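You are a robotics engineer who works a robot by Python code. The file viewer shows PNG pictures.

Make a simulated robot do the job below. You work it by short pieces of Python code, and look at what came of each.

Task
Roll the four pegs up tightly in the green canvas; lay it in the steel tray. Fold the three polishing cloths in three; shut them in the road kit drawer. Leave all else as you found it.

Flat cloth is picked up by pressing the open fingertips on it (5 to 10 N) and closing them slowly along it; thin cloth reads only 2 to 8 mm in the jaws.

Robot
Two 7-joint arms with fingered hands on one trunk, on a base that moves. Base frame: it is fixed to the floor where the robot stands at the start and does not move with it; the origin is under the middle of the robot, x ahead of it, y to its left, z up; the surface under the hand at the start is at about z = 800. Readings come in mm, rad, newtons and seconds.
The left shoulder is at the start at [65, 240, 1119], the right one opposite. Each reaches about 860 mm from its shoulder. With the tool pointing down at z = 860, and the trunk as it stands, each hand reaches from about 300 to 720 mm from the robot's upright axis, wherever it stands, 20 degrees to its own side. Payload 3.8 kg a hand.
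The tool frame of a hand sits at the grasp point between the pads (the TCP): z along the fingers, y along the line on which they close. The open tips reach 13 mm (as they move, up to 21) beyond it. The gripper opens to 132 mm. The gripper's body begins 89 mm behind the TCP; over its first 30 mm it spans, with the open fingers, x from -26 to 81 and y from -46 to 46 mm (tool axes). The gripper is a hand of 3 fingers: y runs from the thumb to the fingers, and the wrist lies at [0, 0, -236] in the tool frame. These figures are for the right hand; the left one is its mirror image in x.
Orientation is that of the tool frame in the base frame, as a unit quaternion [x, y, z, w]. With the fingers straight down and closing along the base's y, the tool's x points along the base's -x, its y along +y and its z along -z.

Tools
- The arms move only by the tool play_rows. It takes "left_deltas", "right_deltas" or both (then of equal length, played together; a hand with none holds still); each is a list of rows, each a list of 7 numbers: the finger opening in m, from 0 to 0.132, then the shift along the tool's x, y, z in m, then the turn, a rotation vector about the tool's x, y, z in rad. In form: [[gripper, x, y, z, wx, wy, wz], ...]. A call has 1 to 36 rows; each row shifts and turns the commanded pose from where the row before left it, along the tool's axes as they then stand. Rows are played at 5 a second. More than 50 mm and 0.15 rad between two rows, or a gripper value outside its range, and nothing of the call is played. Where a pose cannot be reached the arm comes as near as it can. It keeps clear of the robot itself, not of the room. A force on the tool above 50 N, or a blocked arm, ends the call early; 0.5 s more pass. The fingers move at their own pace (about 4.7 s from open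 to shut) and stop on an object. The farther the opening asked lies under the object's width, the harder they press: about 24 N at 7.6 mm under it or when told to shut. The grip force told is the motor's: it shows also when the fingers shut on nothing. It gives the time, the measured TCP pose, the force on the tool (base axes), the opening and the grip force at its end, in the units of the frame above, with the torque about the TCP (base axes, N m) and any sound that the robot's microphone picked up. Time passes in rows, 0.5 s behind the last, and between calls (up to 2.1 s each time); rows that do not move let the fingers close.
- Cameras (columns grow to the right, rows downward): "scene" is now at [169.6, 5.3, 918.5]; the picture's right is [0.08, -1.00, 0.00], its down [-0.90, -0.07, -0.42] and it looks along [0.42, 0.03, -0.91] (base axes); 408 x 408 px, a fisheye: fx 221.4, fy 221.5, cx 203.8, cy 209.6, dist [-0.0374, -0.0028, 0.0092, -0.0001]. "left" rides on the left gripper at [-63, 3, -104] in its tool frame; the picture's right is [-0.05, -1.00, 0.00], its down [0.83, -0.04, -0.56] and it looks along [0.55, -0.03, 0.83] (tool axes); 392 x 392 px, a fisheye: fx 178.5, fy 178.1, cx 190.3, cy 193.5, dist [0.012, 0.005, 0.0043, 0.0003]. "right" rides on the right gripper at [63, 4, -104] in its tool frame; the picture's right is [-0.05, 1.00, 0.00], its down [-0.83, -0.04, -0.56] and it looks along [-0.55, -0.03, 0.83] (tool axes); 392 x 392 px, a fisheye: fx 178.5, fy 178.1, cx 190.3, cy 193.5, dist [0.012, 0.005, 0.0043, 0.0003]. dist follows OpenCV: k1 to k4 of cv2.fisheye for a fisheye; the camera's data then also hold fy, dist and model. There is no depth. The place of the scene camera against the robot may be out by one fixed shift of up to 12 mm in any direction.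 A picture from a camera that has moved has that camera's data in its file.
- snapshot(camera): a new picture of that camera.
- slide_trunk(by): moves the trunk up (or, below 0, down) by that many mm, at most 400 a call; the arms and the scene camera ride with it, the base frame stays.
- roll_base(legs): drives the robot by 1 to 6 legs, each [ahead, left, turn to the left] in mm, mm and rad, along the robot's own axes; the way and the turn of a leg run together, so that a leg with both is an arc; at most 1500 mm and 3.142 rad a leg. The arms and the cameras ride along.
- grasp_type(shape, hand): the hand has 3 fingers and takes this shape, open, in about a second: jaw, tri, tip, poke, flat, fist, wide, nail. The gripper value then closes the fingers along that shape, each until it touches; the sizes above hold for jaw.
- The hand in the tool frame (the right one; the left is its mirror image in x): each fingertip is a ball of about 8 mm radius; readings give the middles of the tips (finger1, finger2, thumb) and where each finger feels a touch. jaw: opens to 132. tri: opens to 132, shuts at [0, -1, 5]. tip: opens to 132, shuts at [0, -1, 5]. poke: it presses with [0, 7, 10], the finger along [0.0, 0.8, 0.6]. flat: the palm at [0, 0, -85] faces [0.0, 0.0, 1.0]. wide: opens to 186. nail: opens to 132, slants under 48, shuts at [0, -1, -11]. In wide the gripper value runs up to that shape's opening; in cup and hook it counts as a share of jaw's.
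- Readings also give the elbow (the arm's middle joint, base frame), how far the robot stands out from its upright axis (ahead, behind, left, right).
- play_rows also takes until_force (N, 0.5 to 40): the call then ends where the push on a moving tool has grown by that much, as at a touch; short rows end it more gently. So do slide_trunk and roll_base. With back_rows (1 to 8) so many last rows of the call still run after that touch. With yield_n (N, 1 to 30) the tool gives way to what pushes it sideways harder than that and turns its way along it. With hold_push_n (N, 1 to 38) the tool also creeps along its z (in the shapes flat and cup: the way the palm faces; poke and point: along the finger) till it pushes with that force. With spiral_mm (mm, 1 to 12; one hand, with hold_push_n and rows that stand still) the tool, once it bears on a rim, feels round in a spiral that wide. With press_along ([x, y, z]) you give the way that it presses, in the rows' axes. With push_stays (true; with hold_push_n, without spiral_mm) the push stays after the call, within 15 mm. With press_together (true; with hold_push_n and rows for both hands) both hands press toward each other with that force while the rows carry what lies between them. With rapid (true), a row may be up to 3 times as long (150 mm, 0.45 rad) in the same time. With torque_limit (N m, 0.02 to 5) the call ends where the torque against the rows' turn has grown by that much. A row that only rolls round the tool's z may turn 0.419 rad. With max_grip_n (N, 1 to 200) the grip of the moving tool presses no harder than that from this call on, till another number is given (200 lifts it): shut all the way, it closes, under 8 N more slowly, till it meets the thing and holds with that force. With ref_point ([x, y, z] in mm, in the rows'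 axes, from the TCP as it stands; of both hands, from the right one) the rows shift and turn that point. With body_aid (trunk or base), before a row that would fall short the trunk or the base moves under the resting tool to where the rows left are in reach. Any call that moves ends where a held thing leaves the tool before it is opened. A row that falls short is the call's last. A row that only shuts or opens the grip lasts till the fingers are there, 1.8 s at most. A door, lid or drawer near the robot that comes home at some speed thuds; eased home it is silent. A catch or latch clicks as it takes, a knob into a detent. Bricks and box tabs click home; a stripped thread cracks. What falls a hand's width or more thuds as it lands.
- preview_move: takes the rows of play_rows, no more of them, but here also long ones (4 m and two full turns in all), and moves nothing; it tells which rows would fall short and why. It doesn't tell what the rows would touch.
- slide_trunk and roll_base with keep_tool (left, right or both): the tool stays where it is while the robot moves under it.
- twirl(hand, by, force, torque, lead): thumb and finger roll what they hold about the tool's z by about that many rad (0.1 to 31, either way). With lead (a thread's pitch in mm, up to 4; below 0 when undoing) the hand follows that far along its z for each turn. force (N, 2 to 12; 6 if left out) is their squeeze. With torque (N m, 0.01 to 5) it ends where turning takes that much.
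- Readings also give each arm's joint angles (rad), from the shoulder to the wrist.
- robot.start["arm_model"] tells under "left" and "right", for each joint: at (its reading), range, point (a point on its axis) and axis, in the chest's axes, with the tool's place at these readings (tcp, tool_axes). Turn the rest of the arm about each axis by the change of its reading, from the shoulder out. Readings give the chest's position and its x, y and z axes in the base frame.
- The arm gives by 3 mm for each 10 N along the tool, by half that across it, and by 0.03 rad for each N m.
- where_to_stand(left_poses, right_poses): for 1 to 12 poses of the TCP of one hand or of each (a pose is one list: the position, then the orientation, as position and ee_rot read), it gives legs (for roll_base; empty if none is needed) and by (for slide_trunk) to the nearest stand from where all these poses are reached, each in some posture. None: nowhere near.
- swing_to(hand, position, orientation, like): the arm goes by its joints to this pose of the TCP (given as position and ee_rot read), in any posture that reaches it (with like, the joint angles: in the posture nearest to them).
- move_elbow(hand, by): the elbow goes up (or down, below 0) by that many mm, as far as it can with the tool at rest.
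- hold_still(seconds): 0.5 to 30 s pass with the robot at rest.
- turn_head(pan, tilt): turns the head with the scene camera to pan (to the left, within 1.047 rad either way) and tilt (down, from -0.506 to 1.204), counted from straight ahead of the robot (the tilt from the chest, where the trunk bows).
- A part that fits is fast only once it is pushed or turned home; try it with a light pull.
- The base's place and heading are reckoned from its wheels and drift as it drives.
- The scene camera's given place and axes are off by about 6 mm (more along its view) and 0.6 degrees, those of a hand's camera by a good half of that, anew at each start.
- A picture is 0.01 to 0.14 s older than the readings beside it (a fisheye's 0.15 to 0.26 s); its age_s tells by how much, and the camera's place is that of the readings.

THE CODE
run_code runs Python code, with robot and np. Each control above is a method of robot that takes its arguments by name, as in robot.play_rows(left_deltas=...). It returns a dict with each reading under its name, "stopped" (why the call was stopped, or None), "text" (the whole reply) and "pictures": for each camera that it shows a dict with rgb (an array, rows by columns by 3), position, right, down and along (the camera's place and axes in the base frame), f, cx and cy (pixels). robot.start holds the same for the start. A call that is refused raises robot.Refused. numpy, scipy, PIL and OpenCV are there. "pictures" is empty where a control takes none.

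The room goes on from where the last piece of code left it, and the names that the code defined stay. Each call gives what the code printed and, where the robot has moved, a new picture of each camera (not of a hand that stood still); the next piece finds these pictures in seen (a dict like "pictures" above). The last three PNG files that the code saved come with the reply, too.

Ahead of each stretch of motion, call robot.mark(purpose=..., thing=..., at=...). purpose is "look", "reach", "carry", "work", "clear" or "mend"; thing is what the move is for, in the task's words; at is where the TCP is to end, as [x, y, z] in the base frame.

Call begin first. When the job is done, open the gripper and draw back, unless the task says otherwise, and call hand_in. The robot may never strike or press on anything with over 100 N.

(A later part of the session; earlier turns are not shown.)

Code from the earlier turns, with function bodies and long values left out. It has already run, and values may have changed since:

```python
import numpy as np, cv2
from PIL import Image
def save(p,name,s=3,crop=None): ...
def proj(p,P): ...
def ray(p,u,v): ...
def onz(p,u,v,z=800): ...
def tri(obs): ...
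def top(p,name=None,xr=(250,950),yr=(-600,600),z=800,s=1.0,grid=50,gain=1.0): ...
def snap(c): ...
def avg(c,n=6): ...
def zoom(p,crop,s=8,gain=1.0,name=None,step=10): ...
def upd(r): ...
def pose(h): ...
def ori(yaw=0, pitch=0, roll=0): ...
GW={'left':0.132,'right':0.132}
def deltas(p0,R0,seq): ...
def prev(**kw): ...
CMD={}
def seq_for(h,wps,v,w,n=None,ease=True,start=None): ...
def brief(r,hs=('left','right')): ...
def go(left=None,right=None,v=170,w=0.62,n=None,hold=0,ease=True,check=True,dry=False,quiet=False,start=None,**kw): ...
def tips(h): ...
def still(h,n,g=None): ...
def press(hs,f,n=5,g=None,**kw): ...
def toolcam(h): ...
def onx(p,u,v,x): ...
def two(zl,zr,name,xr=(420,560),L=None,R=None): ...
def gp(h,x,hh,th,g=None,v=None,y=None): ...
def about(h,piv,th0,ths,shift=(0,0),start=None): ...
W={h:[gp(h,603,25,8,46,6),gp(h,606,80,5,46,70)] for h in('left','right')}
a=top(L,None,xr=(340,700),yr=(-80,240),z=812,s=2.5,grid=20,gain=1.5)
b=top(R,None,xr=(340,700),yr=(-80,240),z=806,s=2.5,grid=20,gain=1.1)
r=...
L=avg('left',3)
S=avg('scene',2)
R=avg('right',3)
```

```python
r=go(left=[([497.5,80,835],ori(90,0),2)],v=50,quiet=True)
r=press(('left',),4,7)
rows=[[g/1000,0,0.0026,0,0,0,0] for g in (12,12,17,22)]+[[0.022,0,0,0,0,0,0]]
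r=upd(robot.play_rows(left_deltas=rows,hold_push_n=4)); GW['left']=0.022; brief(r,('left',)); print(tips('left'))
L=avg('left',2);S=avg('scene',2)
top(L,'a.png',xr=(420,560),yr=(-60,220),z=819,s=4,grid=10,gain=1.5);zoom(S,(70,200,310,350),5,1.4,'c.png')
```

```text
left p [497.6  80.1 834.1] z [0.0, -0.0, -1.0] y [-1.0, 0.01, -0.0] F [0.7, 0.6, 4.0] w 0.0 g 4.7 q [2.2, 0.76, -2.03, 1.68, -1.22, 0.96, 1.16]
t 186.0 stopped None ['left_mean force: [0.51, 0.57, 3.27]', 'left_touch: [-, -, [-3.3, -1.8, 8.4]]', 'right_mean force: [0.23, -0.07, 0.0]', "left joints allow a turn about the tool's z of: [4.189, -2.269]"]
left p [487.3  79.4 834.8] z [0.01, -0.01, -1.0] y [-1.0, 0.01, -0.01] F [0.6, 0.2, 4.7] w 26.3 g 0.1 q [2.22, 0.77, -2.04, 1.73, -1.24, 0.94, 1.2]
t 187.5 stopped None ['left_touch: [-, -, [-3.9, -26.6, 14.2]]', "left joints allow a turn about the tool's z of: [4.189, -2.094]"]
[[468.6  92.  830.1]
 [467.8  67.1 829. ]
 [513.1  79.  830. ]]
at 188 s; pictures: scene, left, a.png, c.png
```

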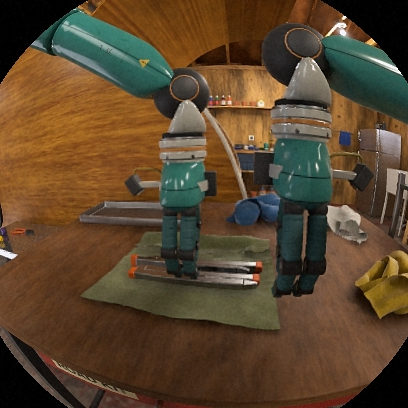

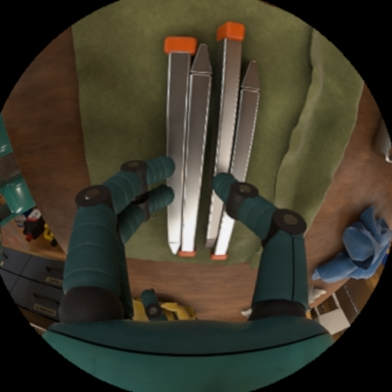

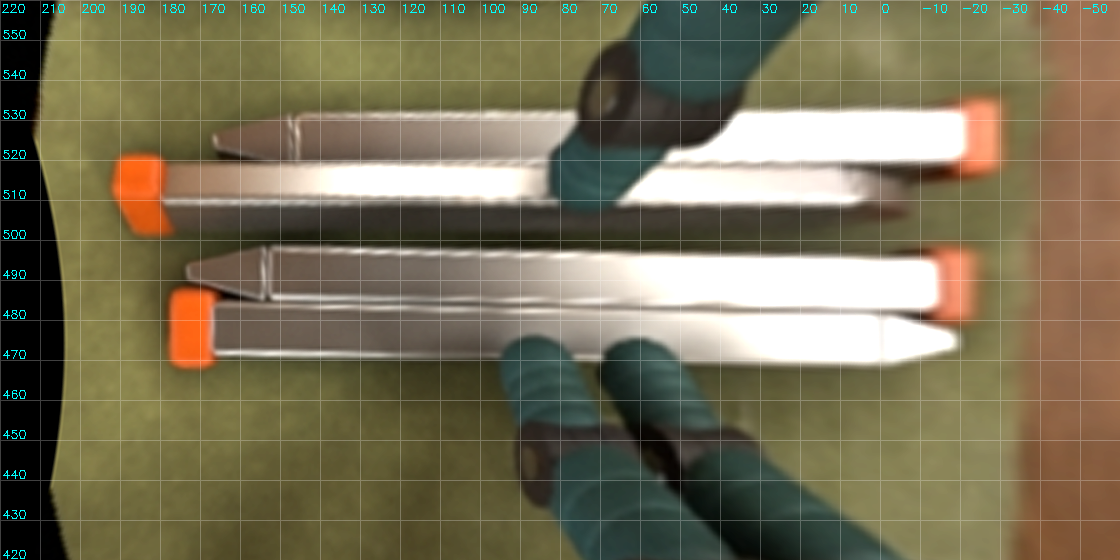

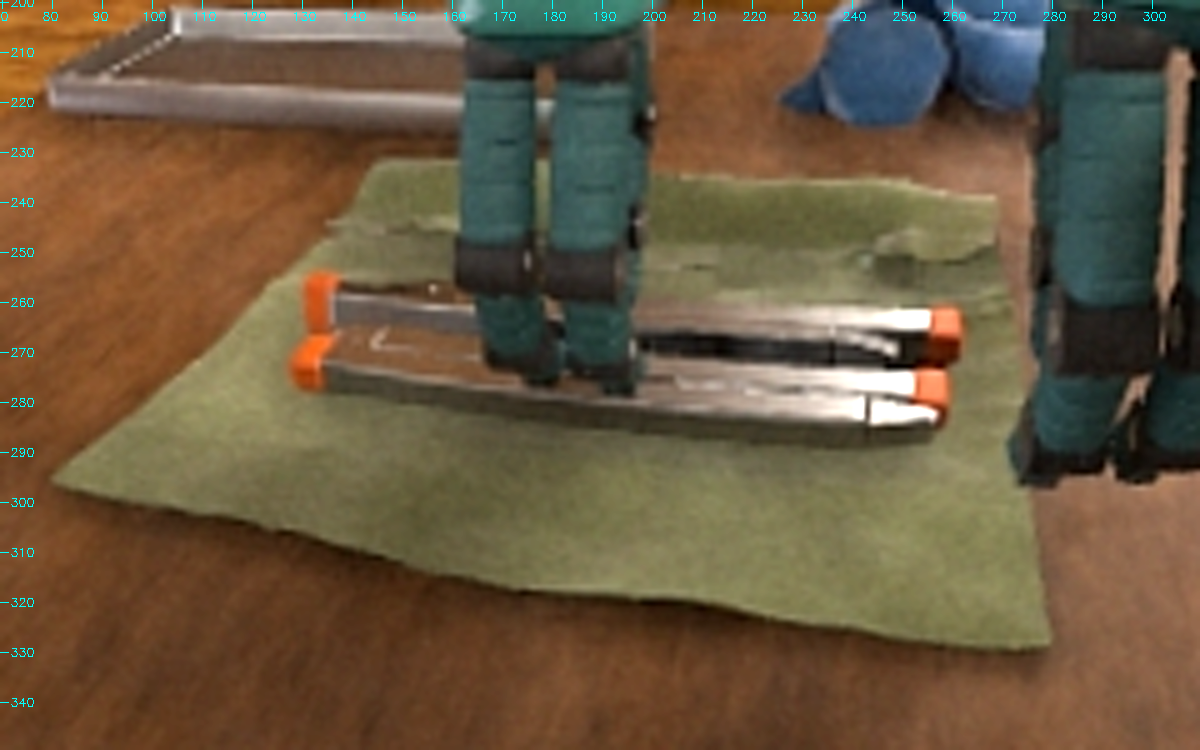

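```python
rows=[[0.026,0,-0.004,0,0,0,0]]*4+[[0.026,0,0,0,0,0,0]]
r=upd(robot.play_rows(left_deltas=rows,hold_push_n=3)); GW['left']=0.026; brief(r,('left',)); print(tips('left'))
r=go(left=[([497,80,842],ori(90,0),38),([481,80,839],ori(90,0),38)],v=40,hold=1)
L=avg('left',2);S=avg('scene',2)
top(L,'a.png',xr=(420,580),yr=(-60,220),z=818,s=4,grid=10,gain=1.5);zoom(S,(70,200,310,350),5,1.4,'c.png')
```

```text
left p [503.4  80.1 832.3] z [-0.0, -0.01, -1.0] y [-1.0, 0.01, -0.0] F [-0.2, 0.0, 0.8] w 25.5 g 0.1 q [2.19, 0.76, -2.02, 1.65, -1.22, 0.96, 1.14]
t 189.4 stopped None ['left_touch: [[-12.1, 19.6, 14.6], -, [-5.3, -23.8, 14.2]]', "left joints allow a turn about the tool's z of: [4.189, -2.269]"]
[[482.1  92.5 826.3]
 [482.3  68.5 827.5]
 [525.3  80.1 828.3]]
left p [480.9  79.6 838.4] z [-0.0, 0.0, -1.0] y [-1.0, -0.0, 0.0] F [0.2, 0.4, -0.1] w 37.8 g 0.0 q [2.22, 0.78, -2.04, 1.75, -1.24, 0.96, 1.23]
t 190.9 stopped None ["left joints allow a turn about the tool's z of: [4.189, -2.094]"]
at 191 s; pictures: scene, left, a.png, c.png
```

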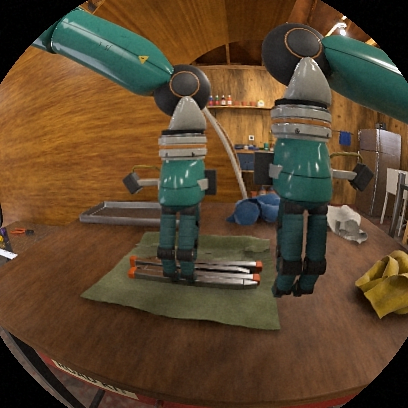

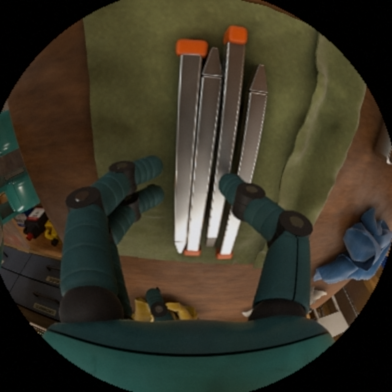

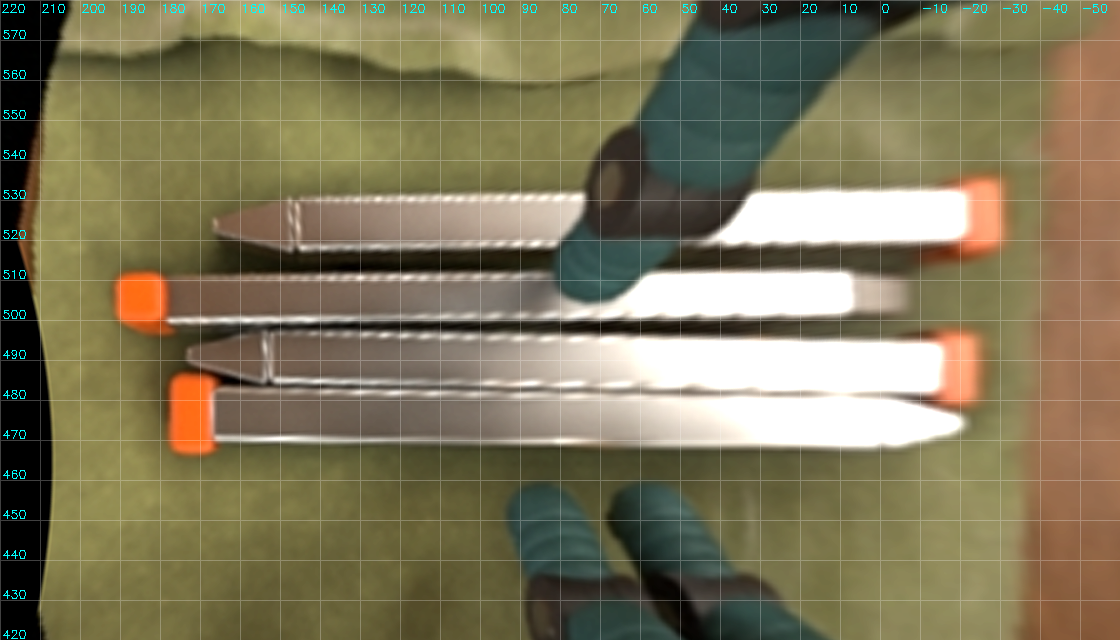

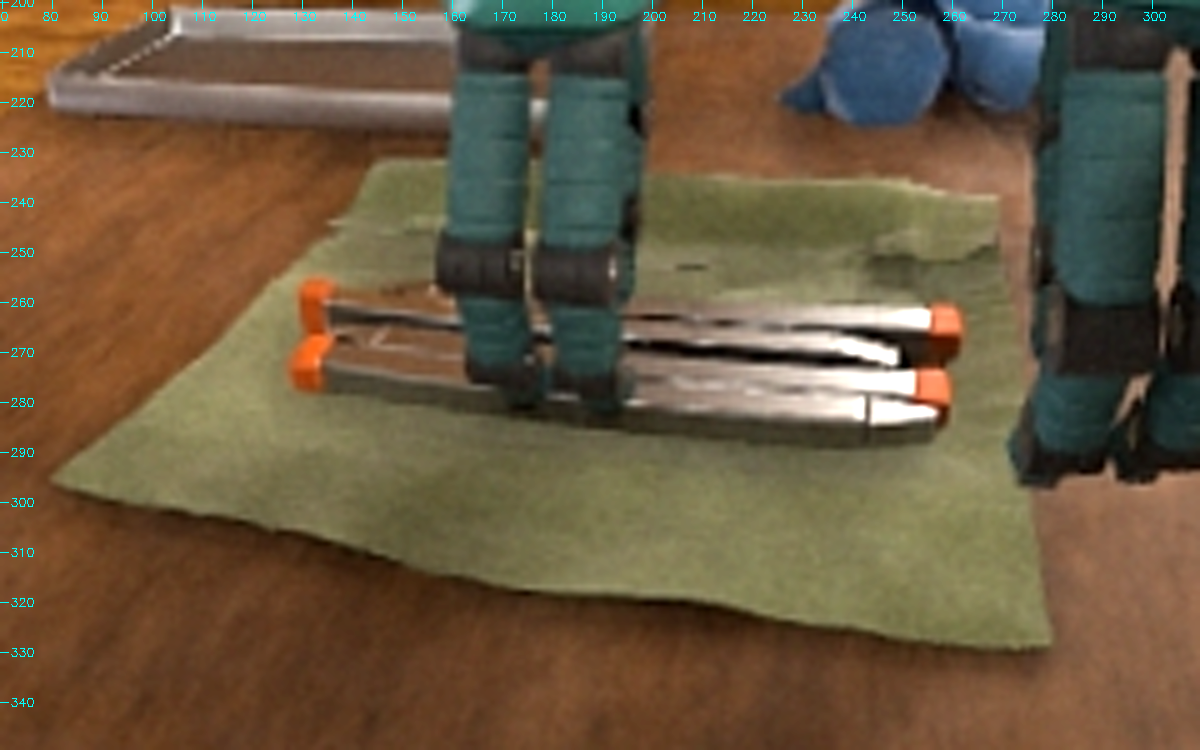

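```python
r=go(left=[([467,80,835],ori(90,0),42)],v=40,quiet=True)
r=press(('left',),4,5); print(tips('left'))
rows=[[0.042,0,-0.002,0,0,0,0]]*9+[[0.042,0,0,0,0,0,0]]*2
r=upd(robot.play_rows(left_deltas=rows,hold_push_n=5)); brief(r,('left',)); print(tips('left'))
L=avg('left',2);S=avg('scene',2)
top(L,'a.png',xr=(420,580),yr=(-60,220),z=818,s=4,grid=10,gain=1.5);zoom(S,(70,200,310,350),5,1.4,'c.png')
```

```text
left p [467.   80.  834.1] z [0.01, 0.01, -1.0] y [-1.0, -0.0, -0.01] F [-0.1, 0.6, 4.4] w 41.4 g 0.1 q [2.23, 0.78, -2.05, 1.81, -1.28, 0.93, 1.28]
t 193.4 stopped None ['left_mean force: [-0.11, 0.52, 3.47]', 'left_touch: [-, -, [-5.3, -32.7, 13.6]]', 'right_mean force: [0.25, -0.09, 0.0]', "left joints allow a turn about the tool's z of: [4.189, -2.094]"]
[[438.5  91.7 828.8]
 [437.7  67.5 829.1]
 [496.5  80.6 830.4]]
left p [484.4  79.9 834.5] z [0.01, 0.0, -1.0] y [-1.0, -0.0, -0.01] F [-1.3, -0.3, 4.5] w 42.0 g 0.0 q [2.21, 0.77, -2.04, 1.74, -1.25, 0.95, 1.22]
t 195.8 stopped None ['left_mean force: [-1.29, 0.0, 5.41]', 'left_touch: [-, -, [-5.0, -34.0, 14.5]]', 'right_mean force: [0.24, -0.08, 0.01]', "left joints allow a turn about the tool's z of: [4.189, -2.094]"]
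[[455.9  91.7 829.2]
 [455.   67.5 829.5]
 [514.3  79.6 831.4]]
at 196 s; pictures: scene, left, a.png, c.png
```

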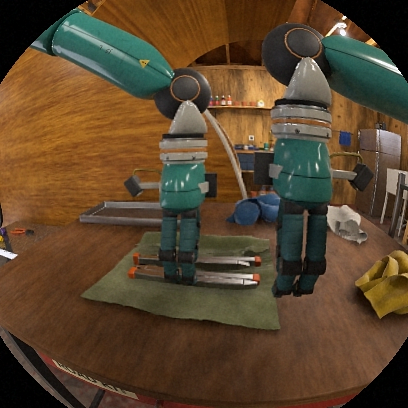

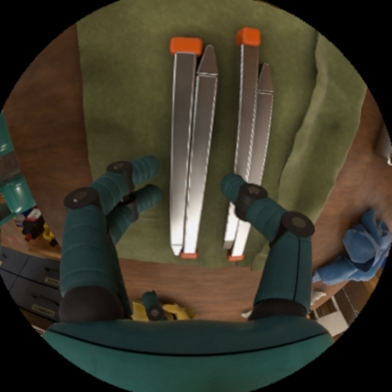

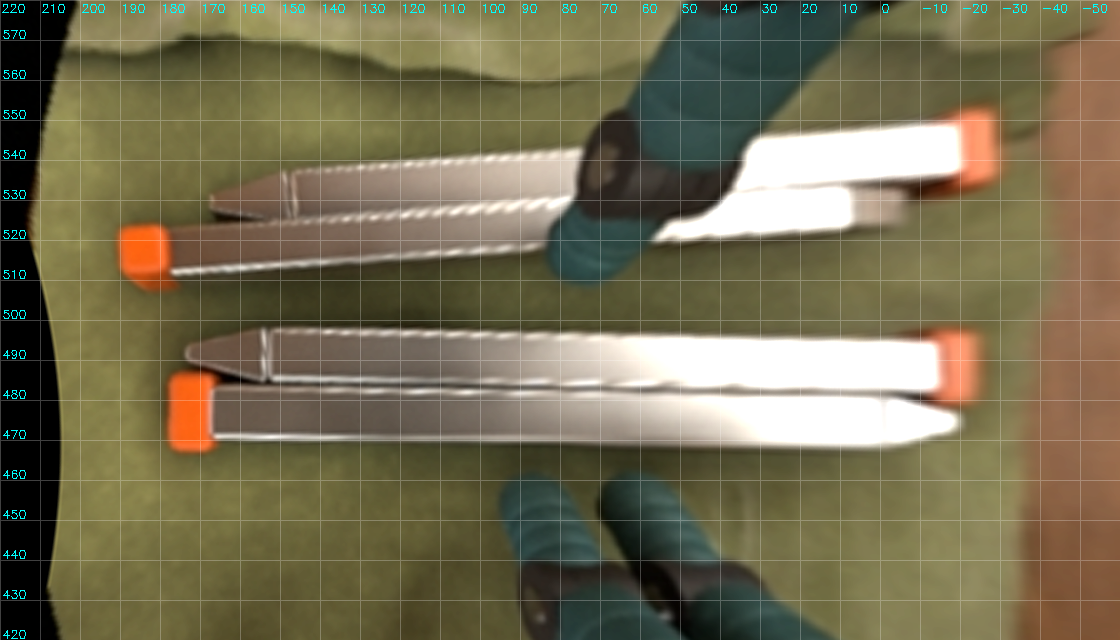

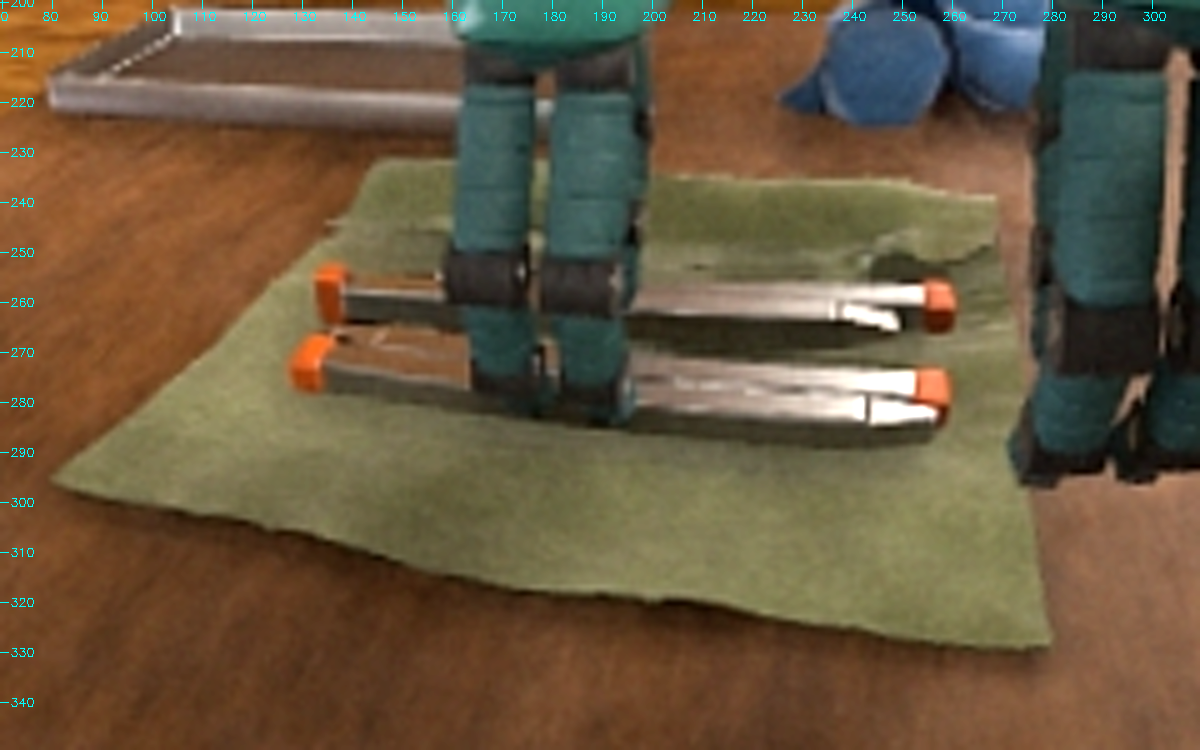

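```python
robot.mark(purpose='mend',thing='the far pair of pegs, onto the near pair',at=[483,82,834])
r=go(left=[([490,80,845],ori(91,0),31),([528,80,845],ori(93,0),31),([531,80,824],ori(93.2,1.5),31,50)],v=70,quiet=True)
r=press(('left',),1.5,6); print(tips('left'))
GW['left']=0
r=press(('left',),None,3,max_grip_n=9)
r=go(left=[([531,80,842],ori(93,1.5)),([484,81,843],ori(89.4,1.5))],v=60,hold=1)
L=avg('left',2);S=avg('scene',2)
top(L,'a.png',xr=(440,540),yr=(-60,220),z=818,s=4,grid=10,gain=1.5);top(L,'b.png',xr=(440,540),yr=(-60,220),z=840,s=4,grid=10,gain=1.5);zoom(S,(70,200,310,350),5,1.4,'c.png')
```

```text
left p [531.6  80.6 821.1] z [-0.03, -0.01, -1.0] y [-1.0, -0.06, 0.03] F [0.8, 0.3, 1.3] w 31.1 g 0.0 q [2.12, 0.72, -1.99, 1.48, -1.17, 1.02, 1.08]
t 199.2 stopped None ['left_mean force: [0.74, 0.35, 1.13]', 'left_touch: [[-11.7, 35.9, 3.7], -, -]', 'right_mean force: [0.23, -0.14, -0.03]', "left joints allow a turn about the tool's z of: [4.014, -2.269]"]
[[506.1  91.3 816.9]
 [508.7  68.2 816.8]
 [556.2  81.3 816. ]]
left p [531.6  80.5 821. ] z [-0.02, -0.01, -1.0] y [-1.0, -0.06, 0.02] F [0.8, 0.4, 1.6] w 19.9 g 9.4 q [2.12, 0.72, -1.99, 1.48, -1.17, 1.02, 1.08]
t 204.8 stopped None ['left_mean force: [0.76, 0.28, 1.65]', 'left_touch: [[-11.8, 12.1, 5.1], [11.5, 11.8, 5.7], [0.3, -14.1, 5.3]]', 'right_mean force: [0.24, -0.11, -0.03]', "left joints allow a turn about the tool's z of: [4.014, -2.269]"]
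left p [483.9  81.6 842. ] z [-0.03, 0.01, -1.0] y [-1.0, 0.01, 0.03] F [0.2, 0.4, -1.5] w 19.9 g 8.7 q [2.2, 0.79, -2.0, 1.71, -1.22, 1.01, 1.17]
t 207.1 stopped None ['left_touch: [[-11.9, 12.1, 5.0], [11.7, 12.7, 5.1], [0.0, -13.8, 5.7]]', "left joints allow a turn about the tool's z of: [4.189, -2.269]"]
at 208 s; pictures: scene, left, a.png, b.png, c.png
```

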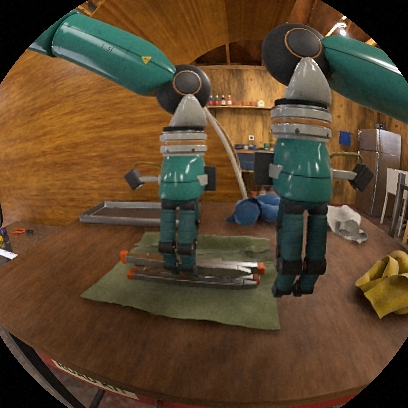

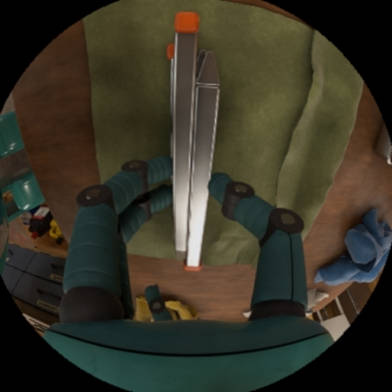

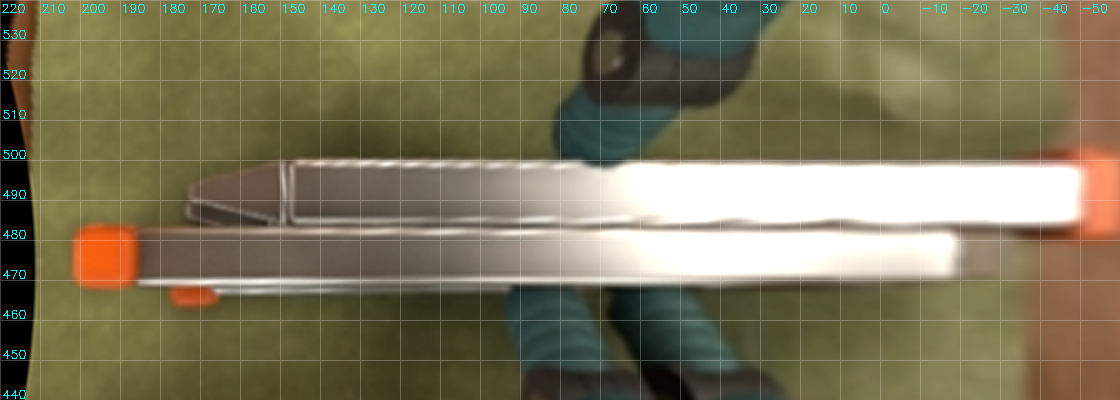

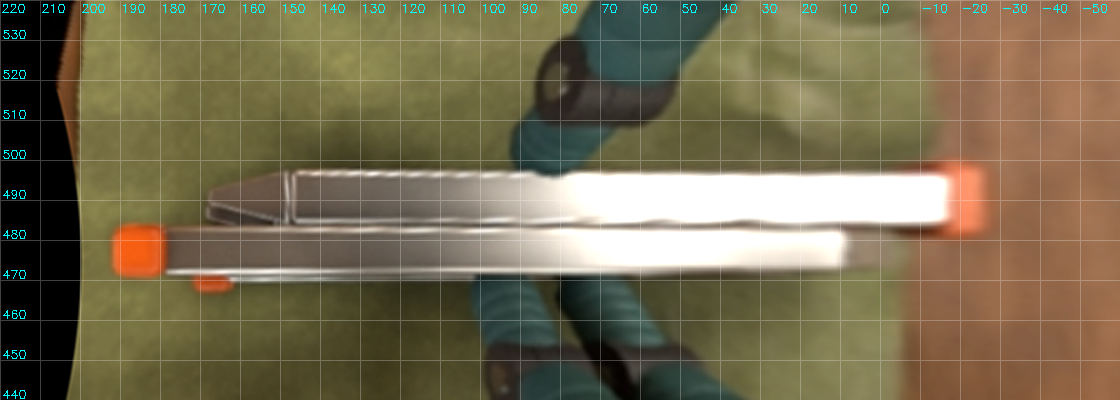

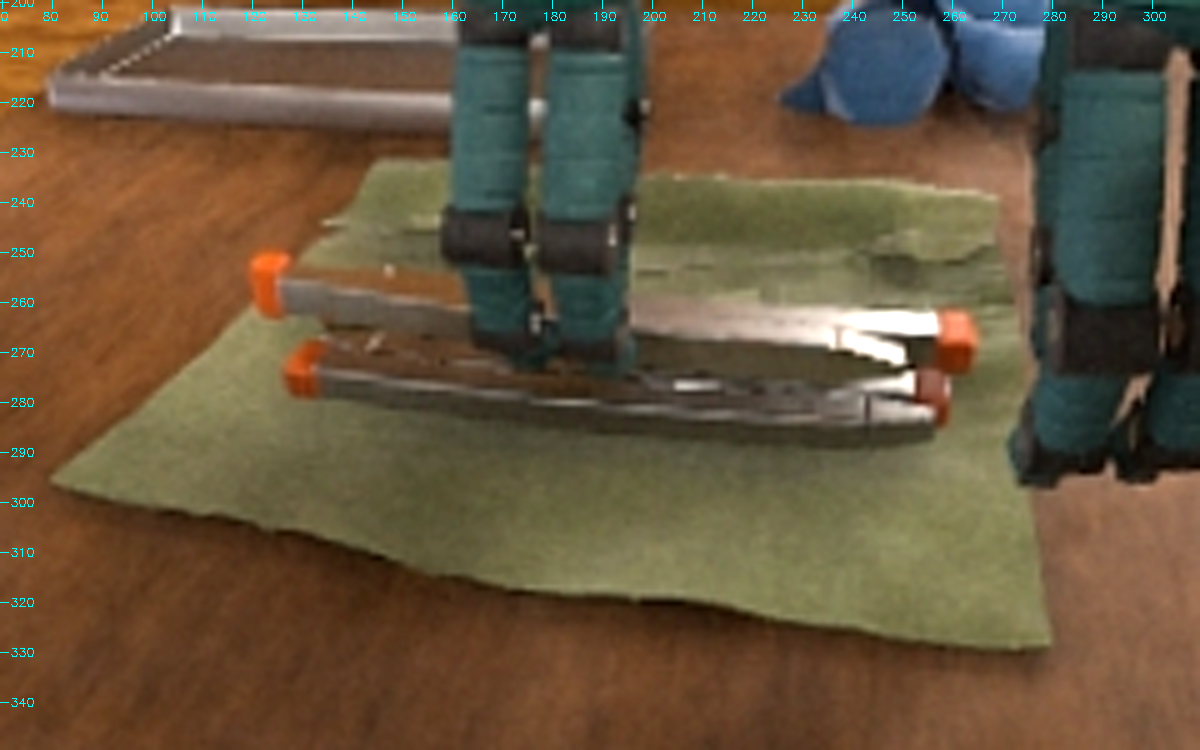

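```python
r=go(left=[([479.6,81,835],ori(89,1.5))],v=40,quiet=True)
r=go(left=[([479.6,81,827],ori(89,1.5))],v=10,ease=False,until_force=1.6)
GW['left']=0.036
r=press(('left',),None,2)
r=go(left=[([479.6,81,823],ori(89,1.5),36)],v=30,quiet=True)
GW['left']=0
r=press(('left',),None,3,max_grip_n=8)
r=go(left=[([498,82,824],ori(89.5,1.5))],v=25)
L=avg('left',2);S=avg('scene',2)
top(L,'a.png',xr=(440,560),yr=(-60,220),z=828,s=4,grid=10,gain=1.5);zoom(S,(70,200,310,350),5,1.4,'c.png')
```

```text
left p [479.3  80.5 832.5] z [-0.03, -0.0, -1.0] y [-1.0, 0.02, 0.03] F [0.0, 0.5, 1.1] w 19.9 g 9.1 q [2.18, 0.78, -2.0, 1.73, -1.24, 0.98, 1.18]
t 213.0 stopped stopped in row 4 (left hand): the force on the tool changed by as much as was asked; the commanded pose now lies on the row's line, as far along as the tool got ['left_touch: [[-12.9, 11.7, 4.5], [10.7, 11.7, 4.5], [-0.4, -14.3, 4.8]]', "left joints allow a turn about the tool's z of: [4.189, -2.269]", "stopped in row 4 (left hand): the force on the tool changed by as much as was asked; the commanded pose now lies on the row's line, as far along as the tool got"]
left p [479.4  80.5 832.1] z [-0.03, -0.0, -1.0] y [-1.0, 0.02, 0.03] F [0.2, 0.2, 0.2] w 34.2 g 0.2 q [2.18, 0.78, -2.0, 1.72, -1.24, 0.98, 1.18]
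t 214.4 stopped None ['left_mean force: [0.13, 0.29, 0.59]', 'right_mean force: [0.13, -0.06, -0.01]', "left joints allow a turn about the tool's z of: [4.189, -2.269]"]
left p [479.3  80.7 822.4] z [-0.02, 0.0, -1.0] y [-1.0, 0.02, 0.02] F [-0.1, 0.4, -1.0] w 23.0 g 8.0 q [2.17, 0.77, -2.01, 1.72, -1.26, 0.97, 1.19]
t 221.1 stopped None ['left_mean force: [-0.02, 0.43, -0.81]', 'left_touch: [[-12.4, 12.9, 5.3], [10.2, 12.5, 4.8], [-0.3, -13.9, 3.7]]', 'right_mean force: [0.16, 0.0, 0.03]', "left joints allow a turn about the tool's z of: [4.189, -2.269]"]
left p [498.9  82.6 824.1] z [-0.03, -0.0, -1.0] y [-1.0, 0.01, 0.03] F [-0.2, 0.3, -1.0] w 23.2 g 8.4 q [2.15, 0.76, -1.99, 1.64, -1.23, 1.0, 1.13]
t 222.8 stopped None ['left_touch: [[-12.4, 13.8, 5.5], [10.8, 12.7, 5.7], [-0.2, -14.1, 5.4]]', "left joints allow a turn about the tool's z of: [4.189, -2.269]"]
at 224 s; pictures: scene, left, a.png, c.png
```

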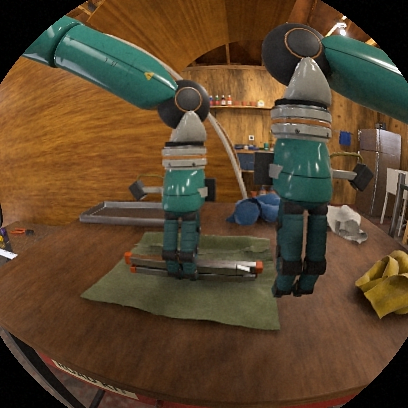

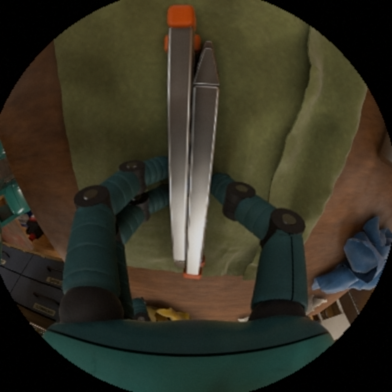

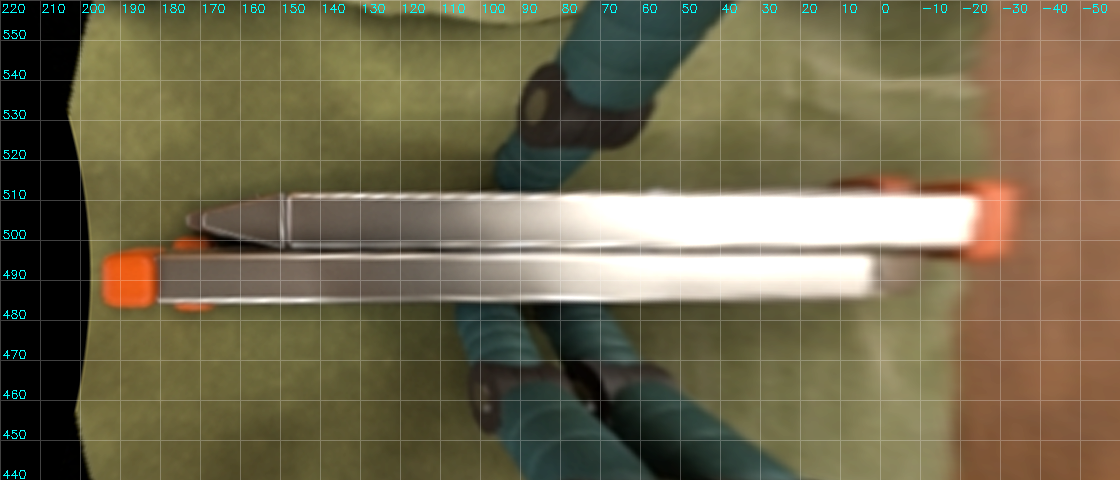

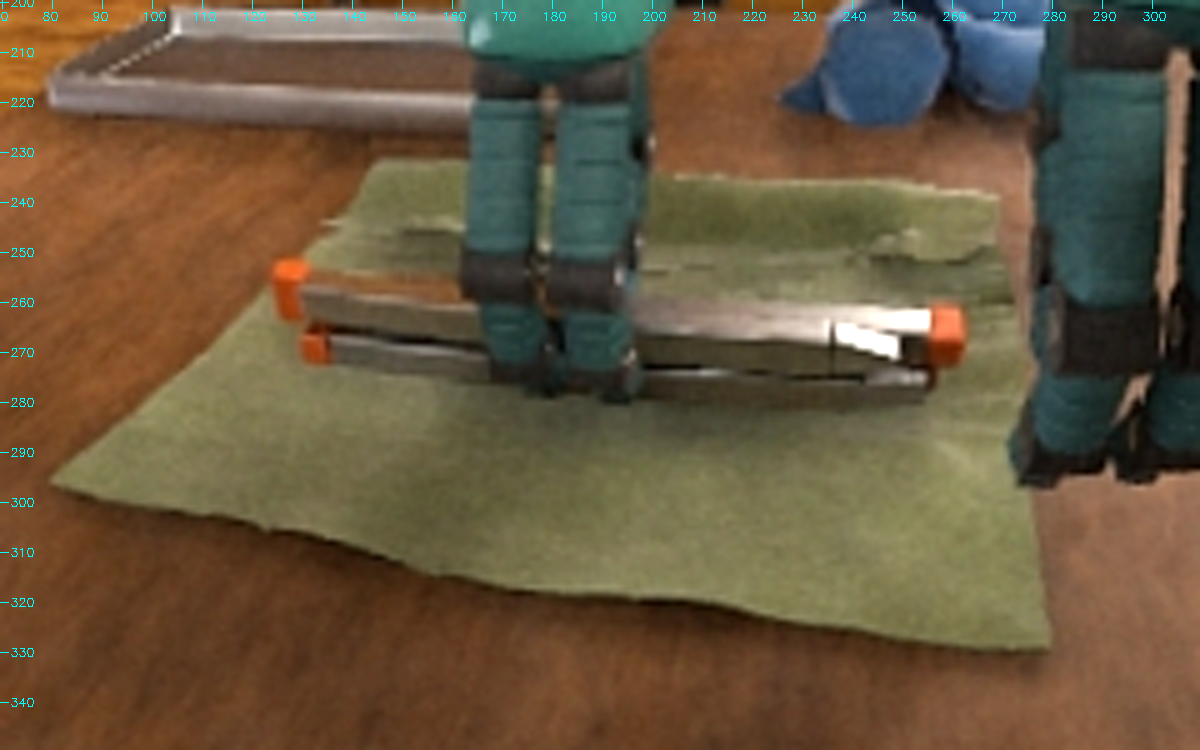

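```python
r=go(left=[([498.5,82,823],ori(89.5,1.5))],v=10,n=1,quiet=True)
GW['left']=0.04
r=press(('left',),None,2)
robot.mark(purpose='reach',thing='the near edge of the green canvas',at=[420,150,840])
r=go(left=[([498,82,856],ori(89.5,1),40,70),([460,120,866],ori(90,0),25),([421,152,840],ori(90,-1),25)],right=[([425,-55,860],ori(90,-1),25),([425,-54,860],ori(90,-1),25,1.5),([424,10,836],ori(90,-1),25)],v=110,hold=1)
L=avg('left',2);S=avg('scene',2);R=avg('right',2)
a=top(L,None,xr=(360,560),yr=(-80,240),z=806,s=2.5,grid=20,gain=1.5);b=top(R,None,xr=(360,560),yr=(-80,240),z=800,s=2.5,grid=20,gain=1.1)
Image.fromarray(np.hstack([a,b])).save('a.png');zoom(S,(70,200,310,350),5,1.4,'c.png')
```

```text
left p [498.3  81.8 823.1] z [-0.03, -0.0, -1.0] y [-1.0, 0.0, 0.03] F [0.1, 0.4, 0.0] w 37.2 g 0.1 q [2.15, 0.76, -1.99, 1.64, -1.23, 0.99, 1.14]
t 227.8 stopped None ['left_mean force: [0.01, 0.45, -0.15]', 'right_mean force: [0.15, -0.09, 0.05]', "left joints allow a turn about the tool's z of: [4.189, -2.269]"]
left p [420.6 152.1 840.4] z [0.02, 0.0, -1.0] y [-1.0, -0.01, -0.02] F [0.2, 0.2, 0.0] w 24.9 g 0.1 q [2.26, 1.03, -2.11, 2.1, -1.46, 0.91, 1.37]
right p [424.2  10.3 836.1] z [0.02, -0.0, -1.0] y [-1.0, -0.0, -0.02] F [0.2, -0.2, 0.0] w 24.9 g 0.1 q [1.61, 0.56, -1.17, 1.8, 1.33, -1.66, -1.61]
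t 230.5 stopped None ["left joints allow a turn about the tool's z of: [4.363, -1.745]", "right joints allow a turn about the tool's z of: [4.712, -1.396]"]
at 230 s; pictures: scene, right, left, a.png, c.png
```

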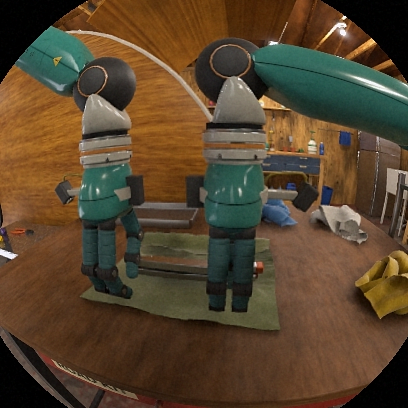

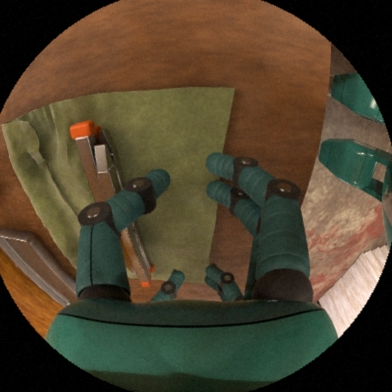

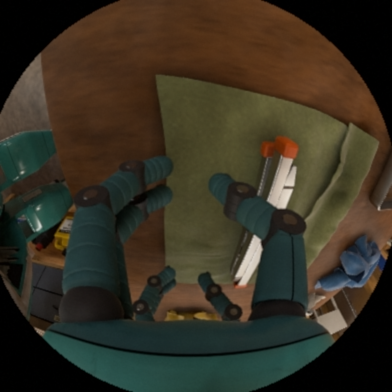

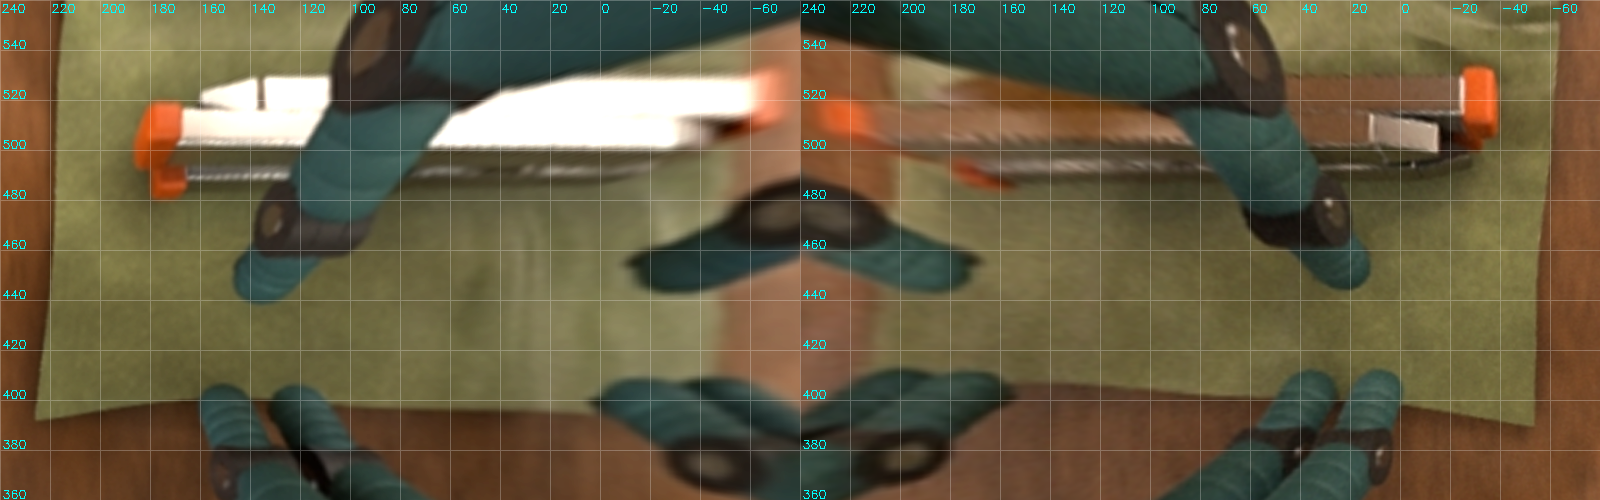

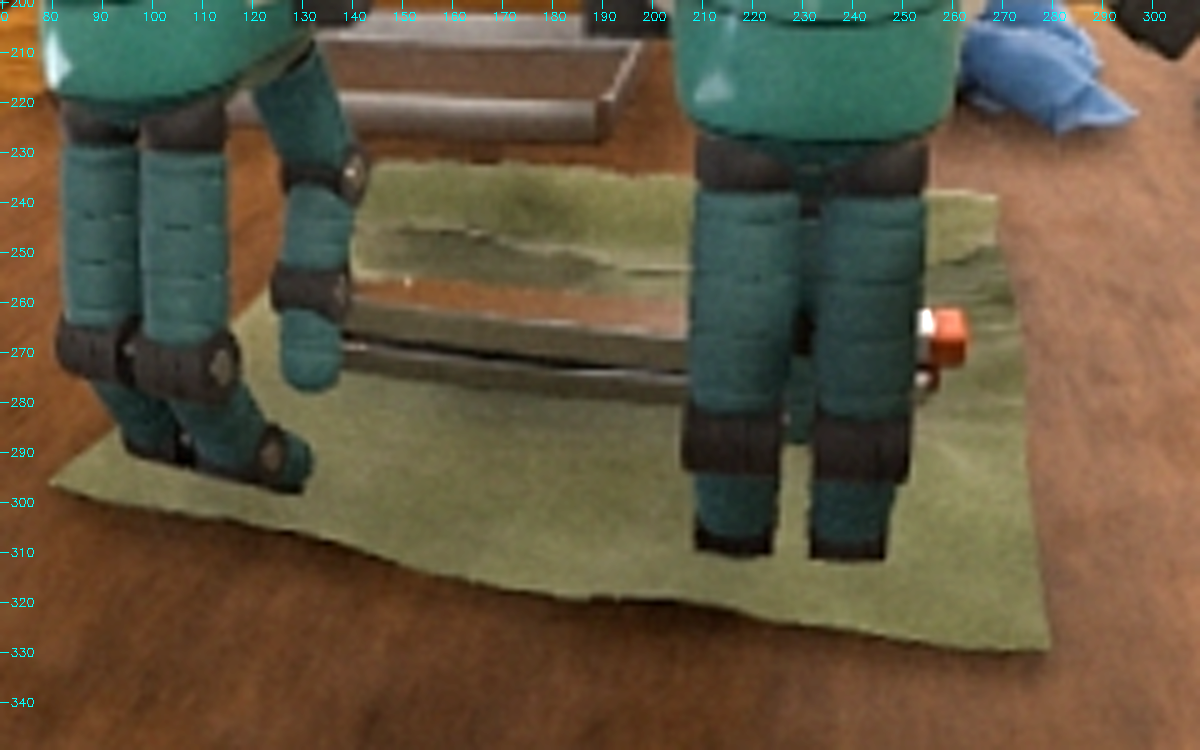

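```python
robot.mark(purpose='work',thing='pinch up the near edge of the canvas',at=[432,152,818])
r=go(left=[([426,152,822.5],ori(90,0.5),25)],right=[([425,10,818],ori(89,0.5),25)],v=50,quiet=True)
r=press(('left','right'),6,7)
print(tips('left'),tips('right'))
rows=[[0.020,0,-0.002,0,-0.015,0,0],[0.016,0,-0.002,0,-0.02,0,0],[0.012,0,-0.002,0,-0.03,0,0],[0.012,0,0,0,-0.01,0,0],[0.0,0,0,0,0,0,0],[0.0,0,0,0,0,0,0]]
r=upd(robot.play_rows(left_deltas=rows,right_deltas=rows,hold_push_n=6,max_grip_n=12)); brief(r); GW['left']=GW['right']=0
print(tips('left'),tips('right'))
L=avg('left',2);S=avg('scene',2);R=avg('right',2)
zoom(L,(60,70,300,310),4,1.5,'a.png');zoom(R,(80,70,320,310),4,1.2,'b.png');zoom(S,(70,200,310,350),5,1.4,'c.png')
```

```text
left p [426.6 151.  819.2] z [-0.01, 0.0, -1.0] y [-1.0, 0.0, 0.01] F [0.1, 1.4, 6.3] w 23.8 g 0.1 q [2.2, 1.0, -2.1, 2.04, -1.45, 0.89, 1.33]
right p [425.2  10.1 815.1] z [-0.0, 0.0, -1.0] y [-1.0, 0.02, 0.0] F [0.9, -1.1, 4.8] w 25.2 g 0.0 q [1.58, 0.56, -1.18, 1.76, 1.31, -1.63, -1.62]
t 233.7 stopped None ['left_mean force: [0.13, 0.9, 4.78]', 'right_mean force: [0.24, -0.87, 4.89]', "left joints allow a turn about the tool's z of: [4.189, -1.92]", "right joints allow a turn about the tool's z of: [4.712, -1.396]"]
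[[406.3 163.6 813.9]
 [406.5 139.  814.7]
 [447.8 150.8 815.3]] [[403.9  -0.8 810.2]
 [405.5  22.8 809.2]
 [446.6   9.2 811.5]]
left p [432.5 150.8 818.4] z [-0.09, 0.0, -1.0] y [-1.0, 0.0, 0.09] F [-0.7, 0.7, 3.4] w 0.0 g 11.2 q [2.16, 0.98, -2.07, 1.94, -1.32, 0.95, 1.19]
right p [431.   10.3 813.5] z [-0.08, 0.0, -1.0] y [-1.0, 0.02, 0.08] F [0.9, -0.5, 6.1] w 4.5 g 12.2 q [1.57, 0.54, -1.16, 1.67, 1.38, -1.64, -1.69]
t 236.4 stopped None ['left_mean force: [-0.37, 0.38, 3.84]', 'right_mean force: [0.58, -0.35, 5.77]', "left joints allow a turn about the tool's z of: [4.189, -2.094]", "right joints allow a turn about the tool's z of: [4.712, -1.222]"]
[[428.4 163.2 814.5]
 [429.5 138.6 814.1]
 [434.2 150.5 815.1]] [[422.9  -1.5 810. ]
 [423.1  22.7 809.9]
 [435.7  10.5 811.8]]
at 236 s; pictures: scene, right, left, a.png, b.png, c.png
```

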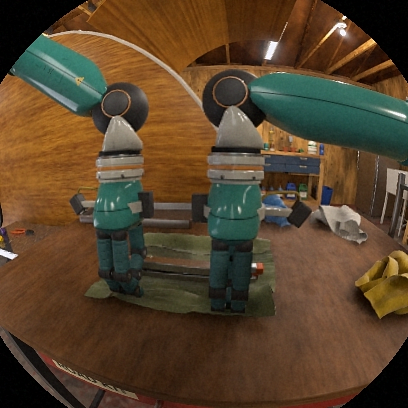

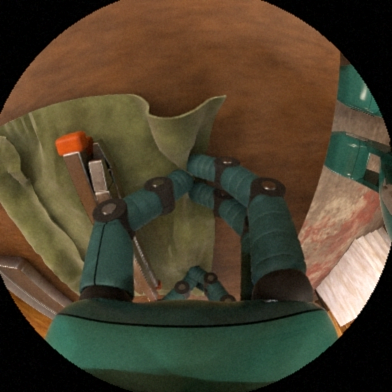

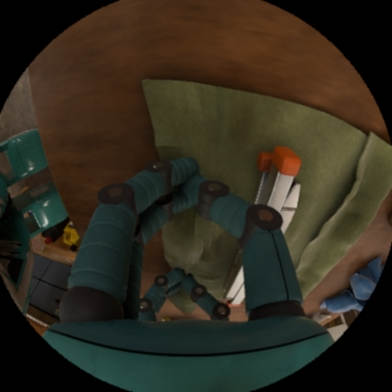

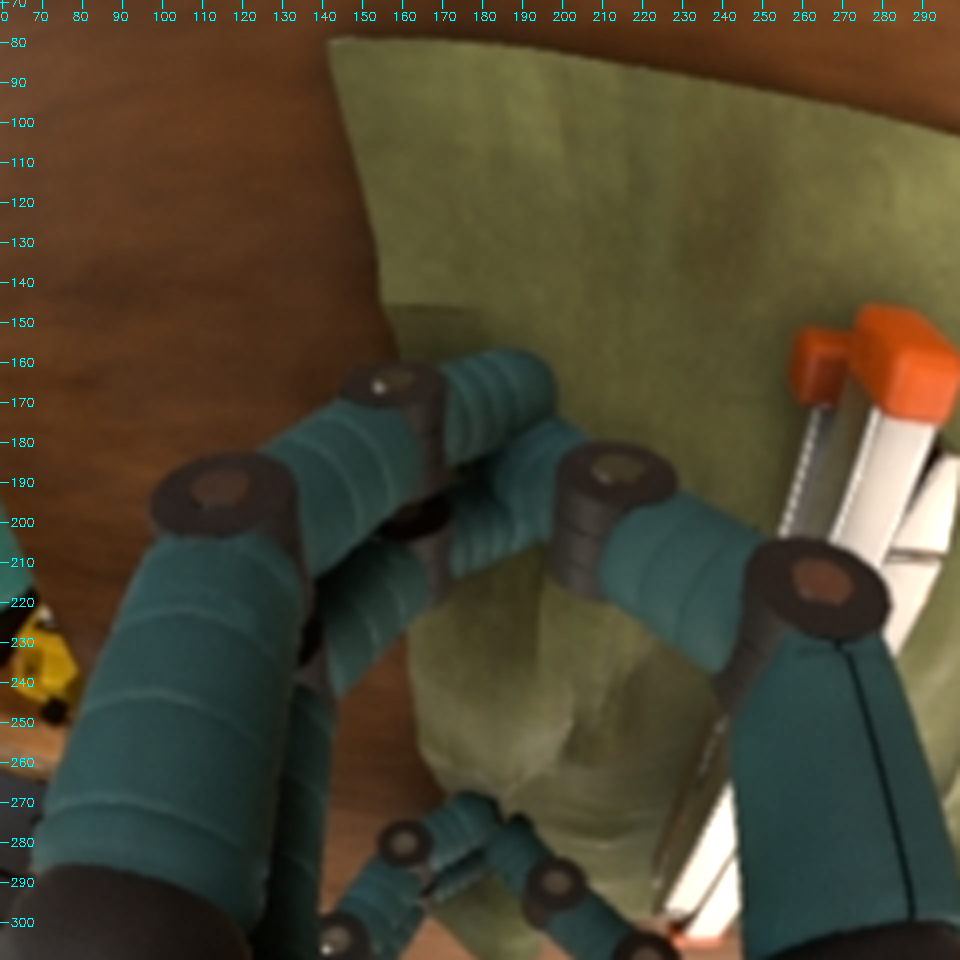

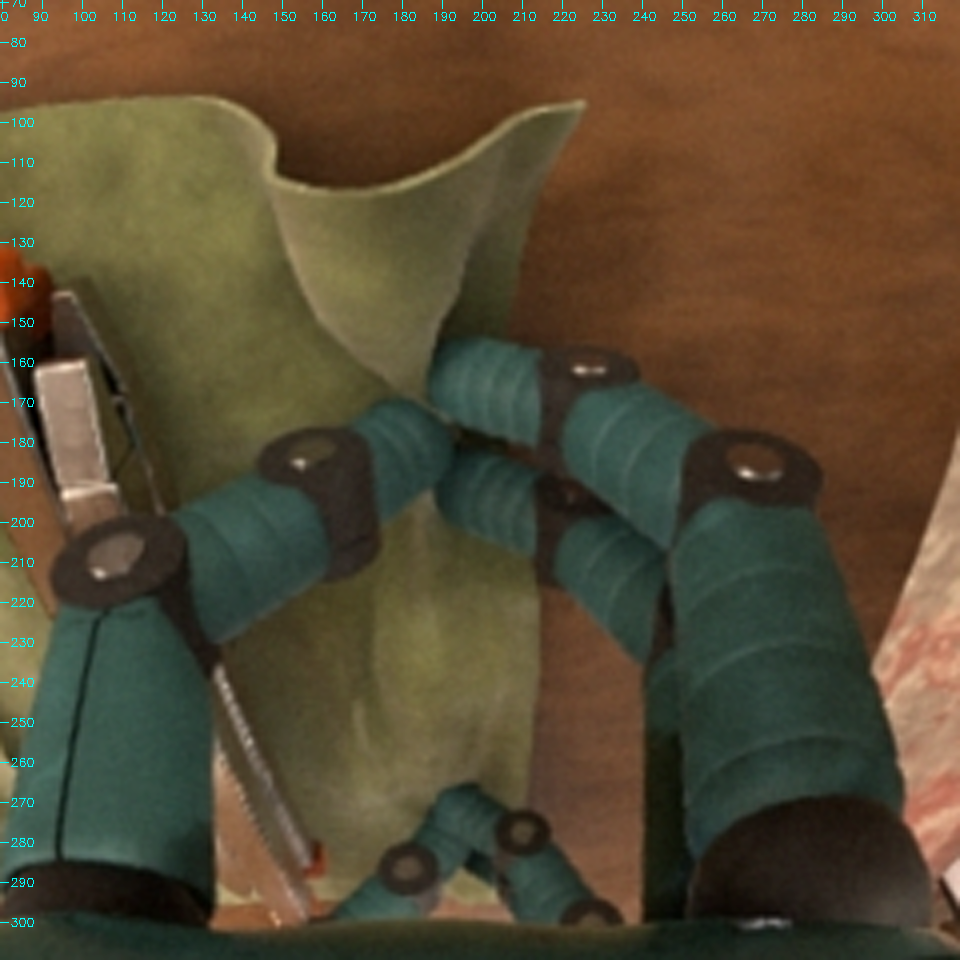

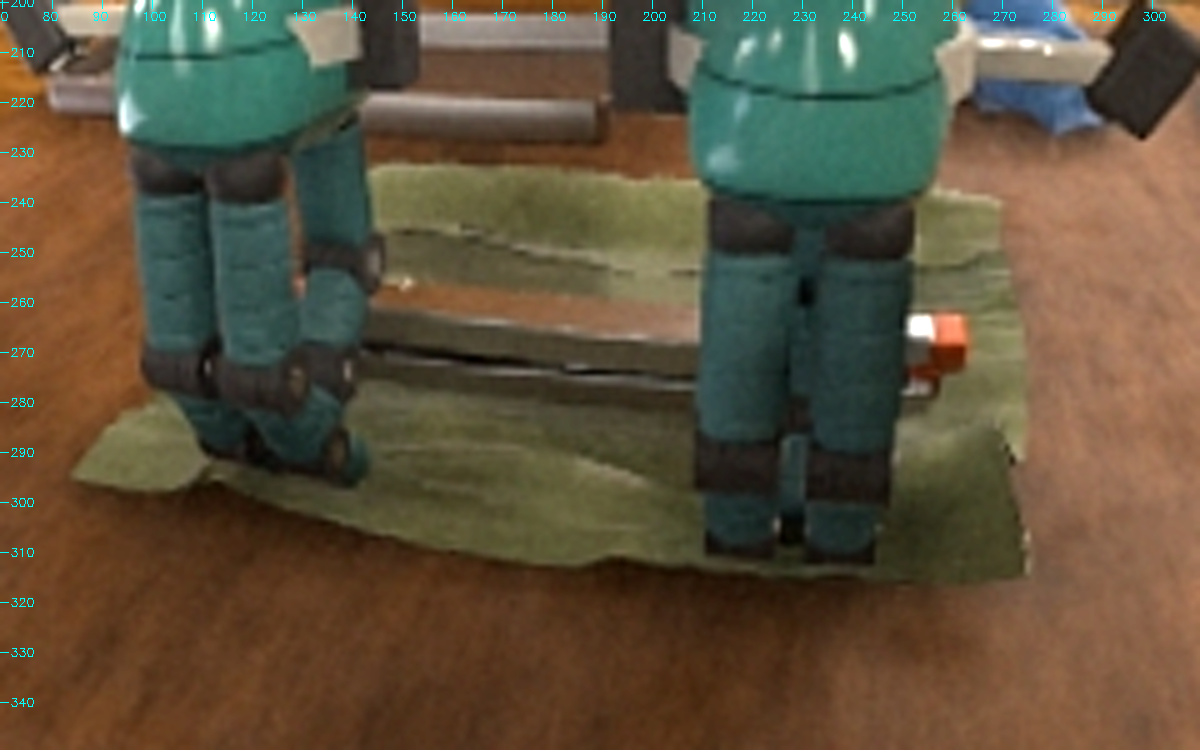

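```python
robot.mark(purpose='mend',thing='pinch up the near edge with the left hand again',at=[438,150,818])
r=go(left=[([432,150,827],ori(90,3),30,25),([434,148,827],ori(90,3),30,2.5)],v=25,hold=1,quiet=True)
L=avg('left',2)
top(L,'a.png',xr=(380,500),yr=(60,240),z=806,s=5,grid=10,gain=1.6); print(tips('left'))
```

```text
[[409.5 161.  821.6]
 [409.8 136.3 821.1]
 [457.1 148.1 819.9]]
at 239 s; pictures: scene, left, a.png
```

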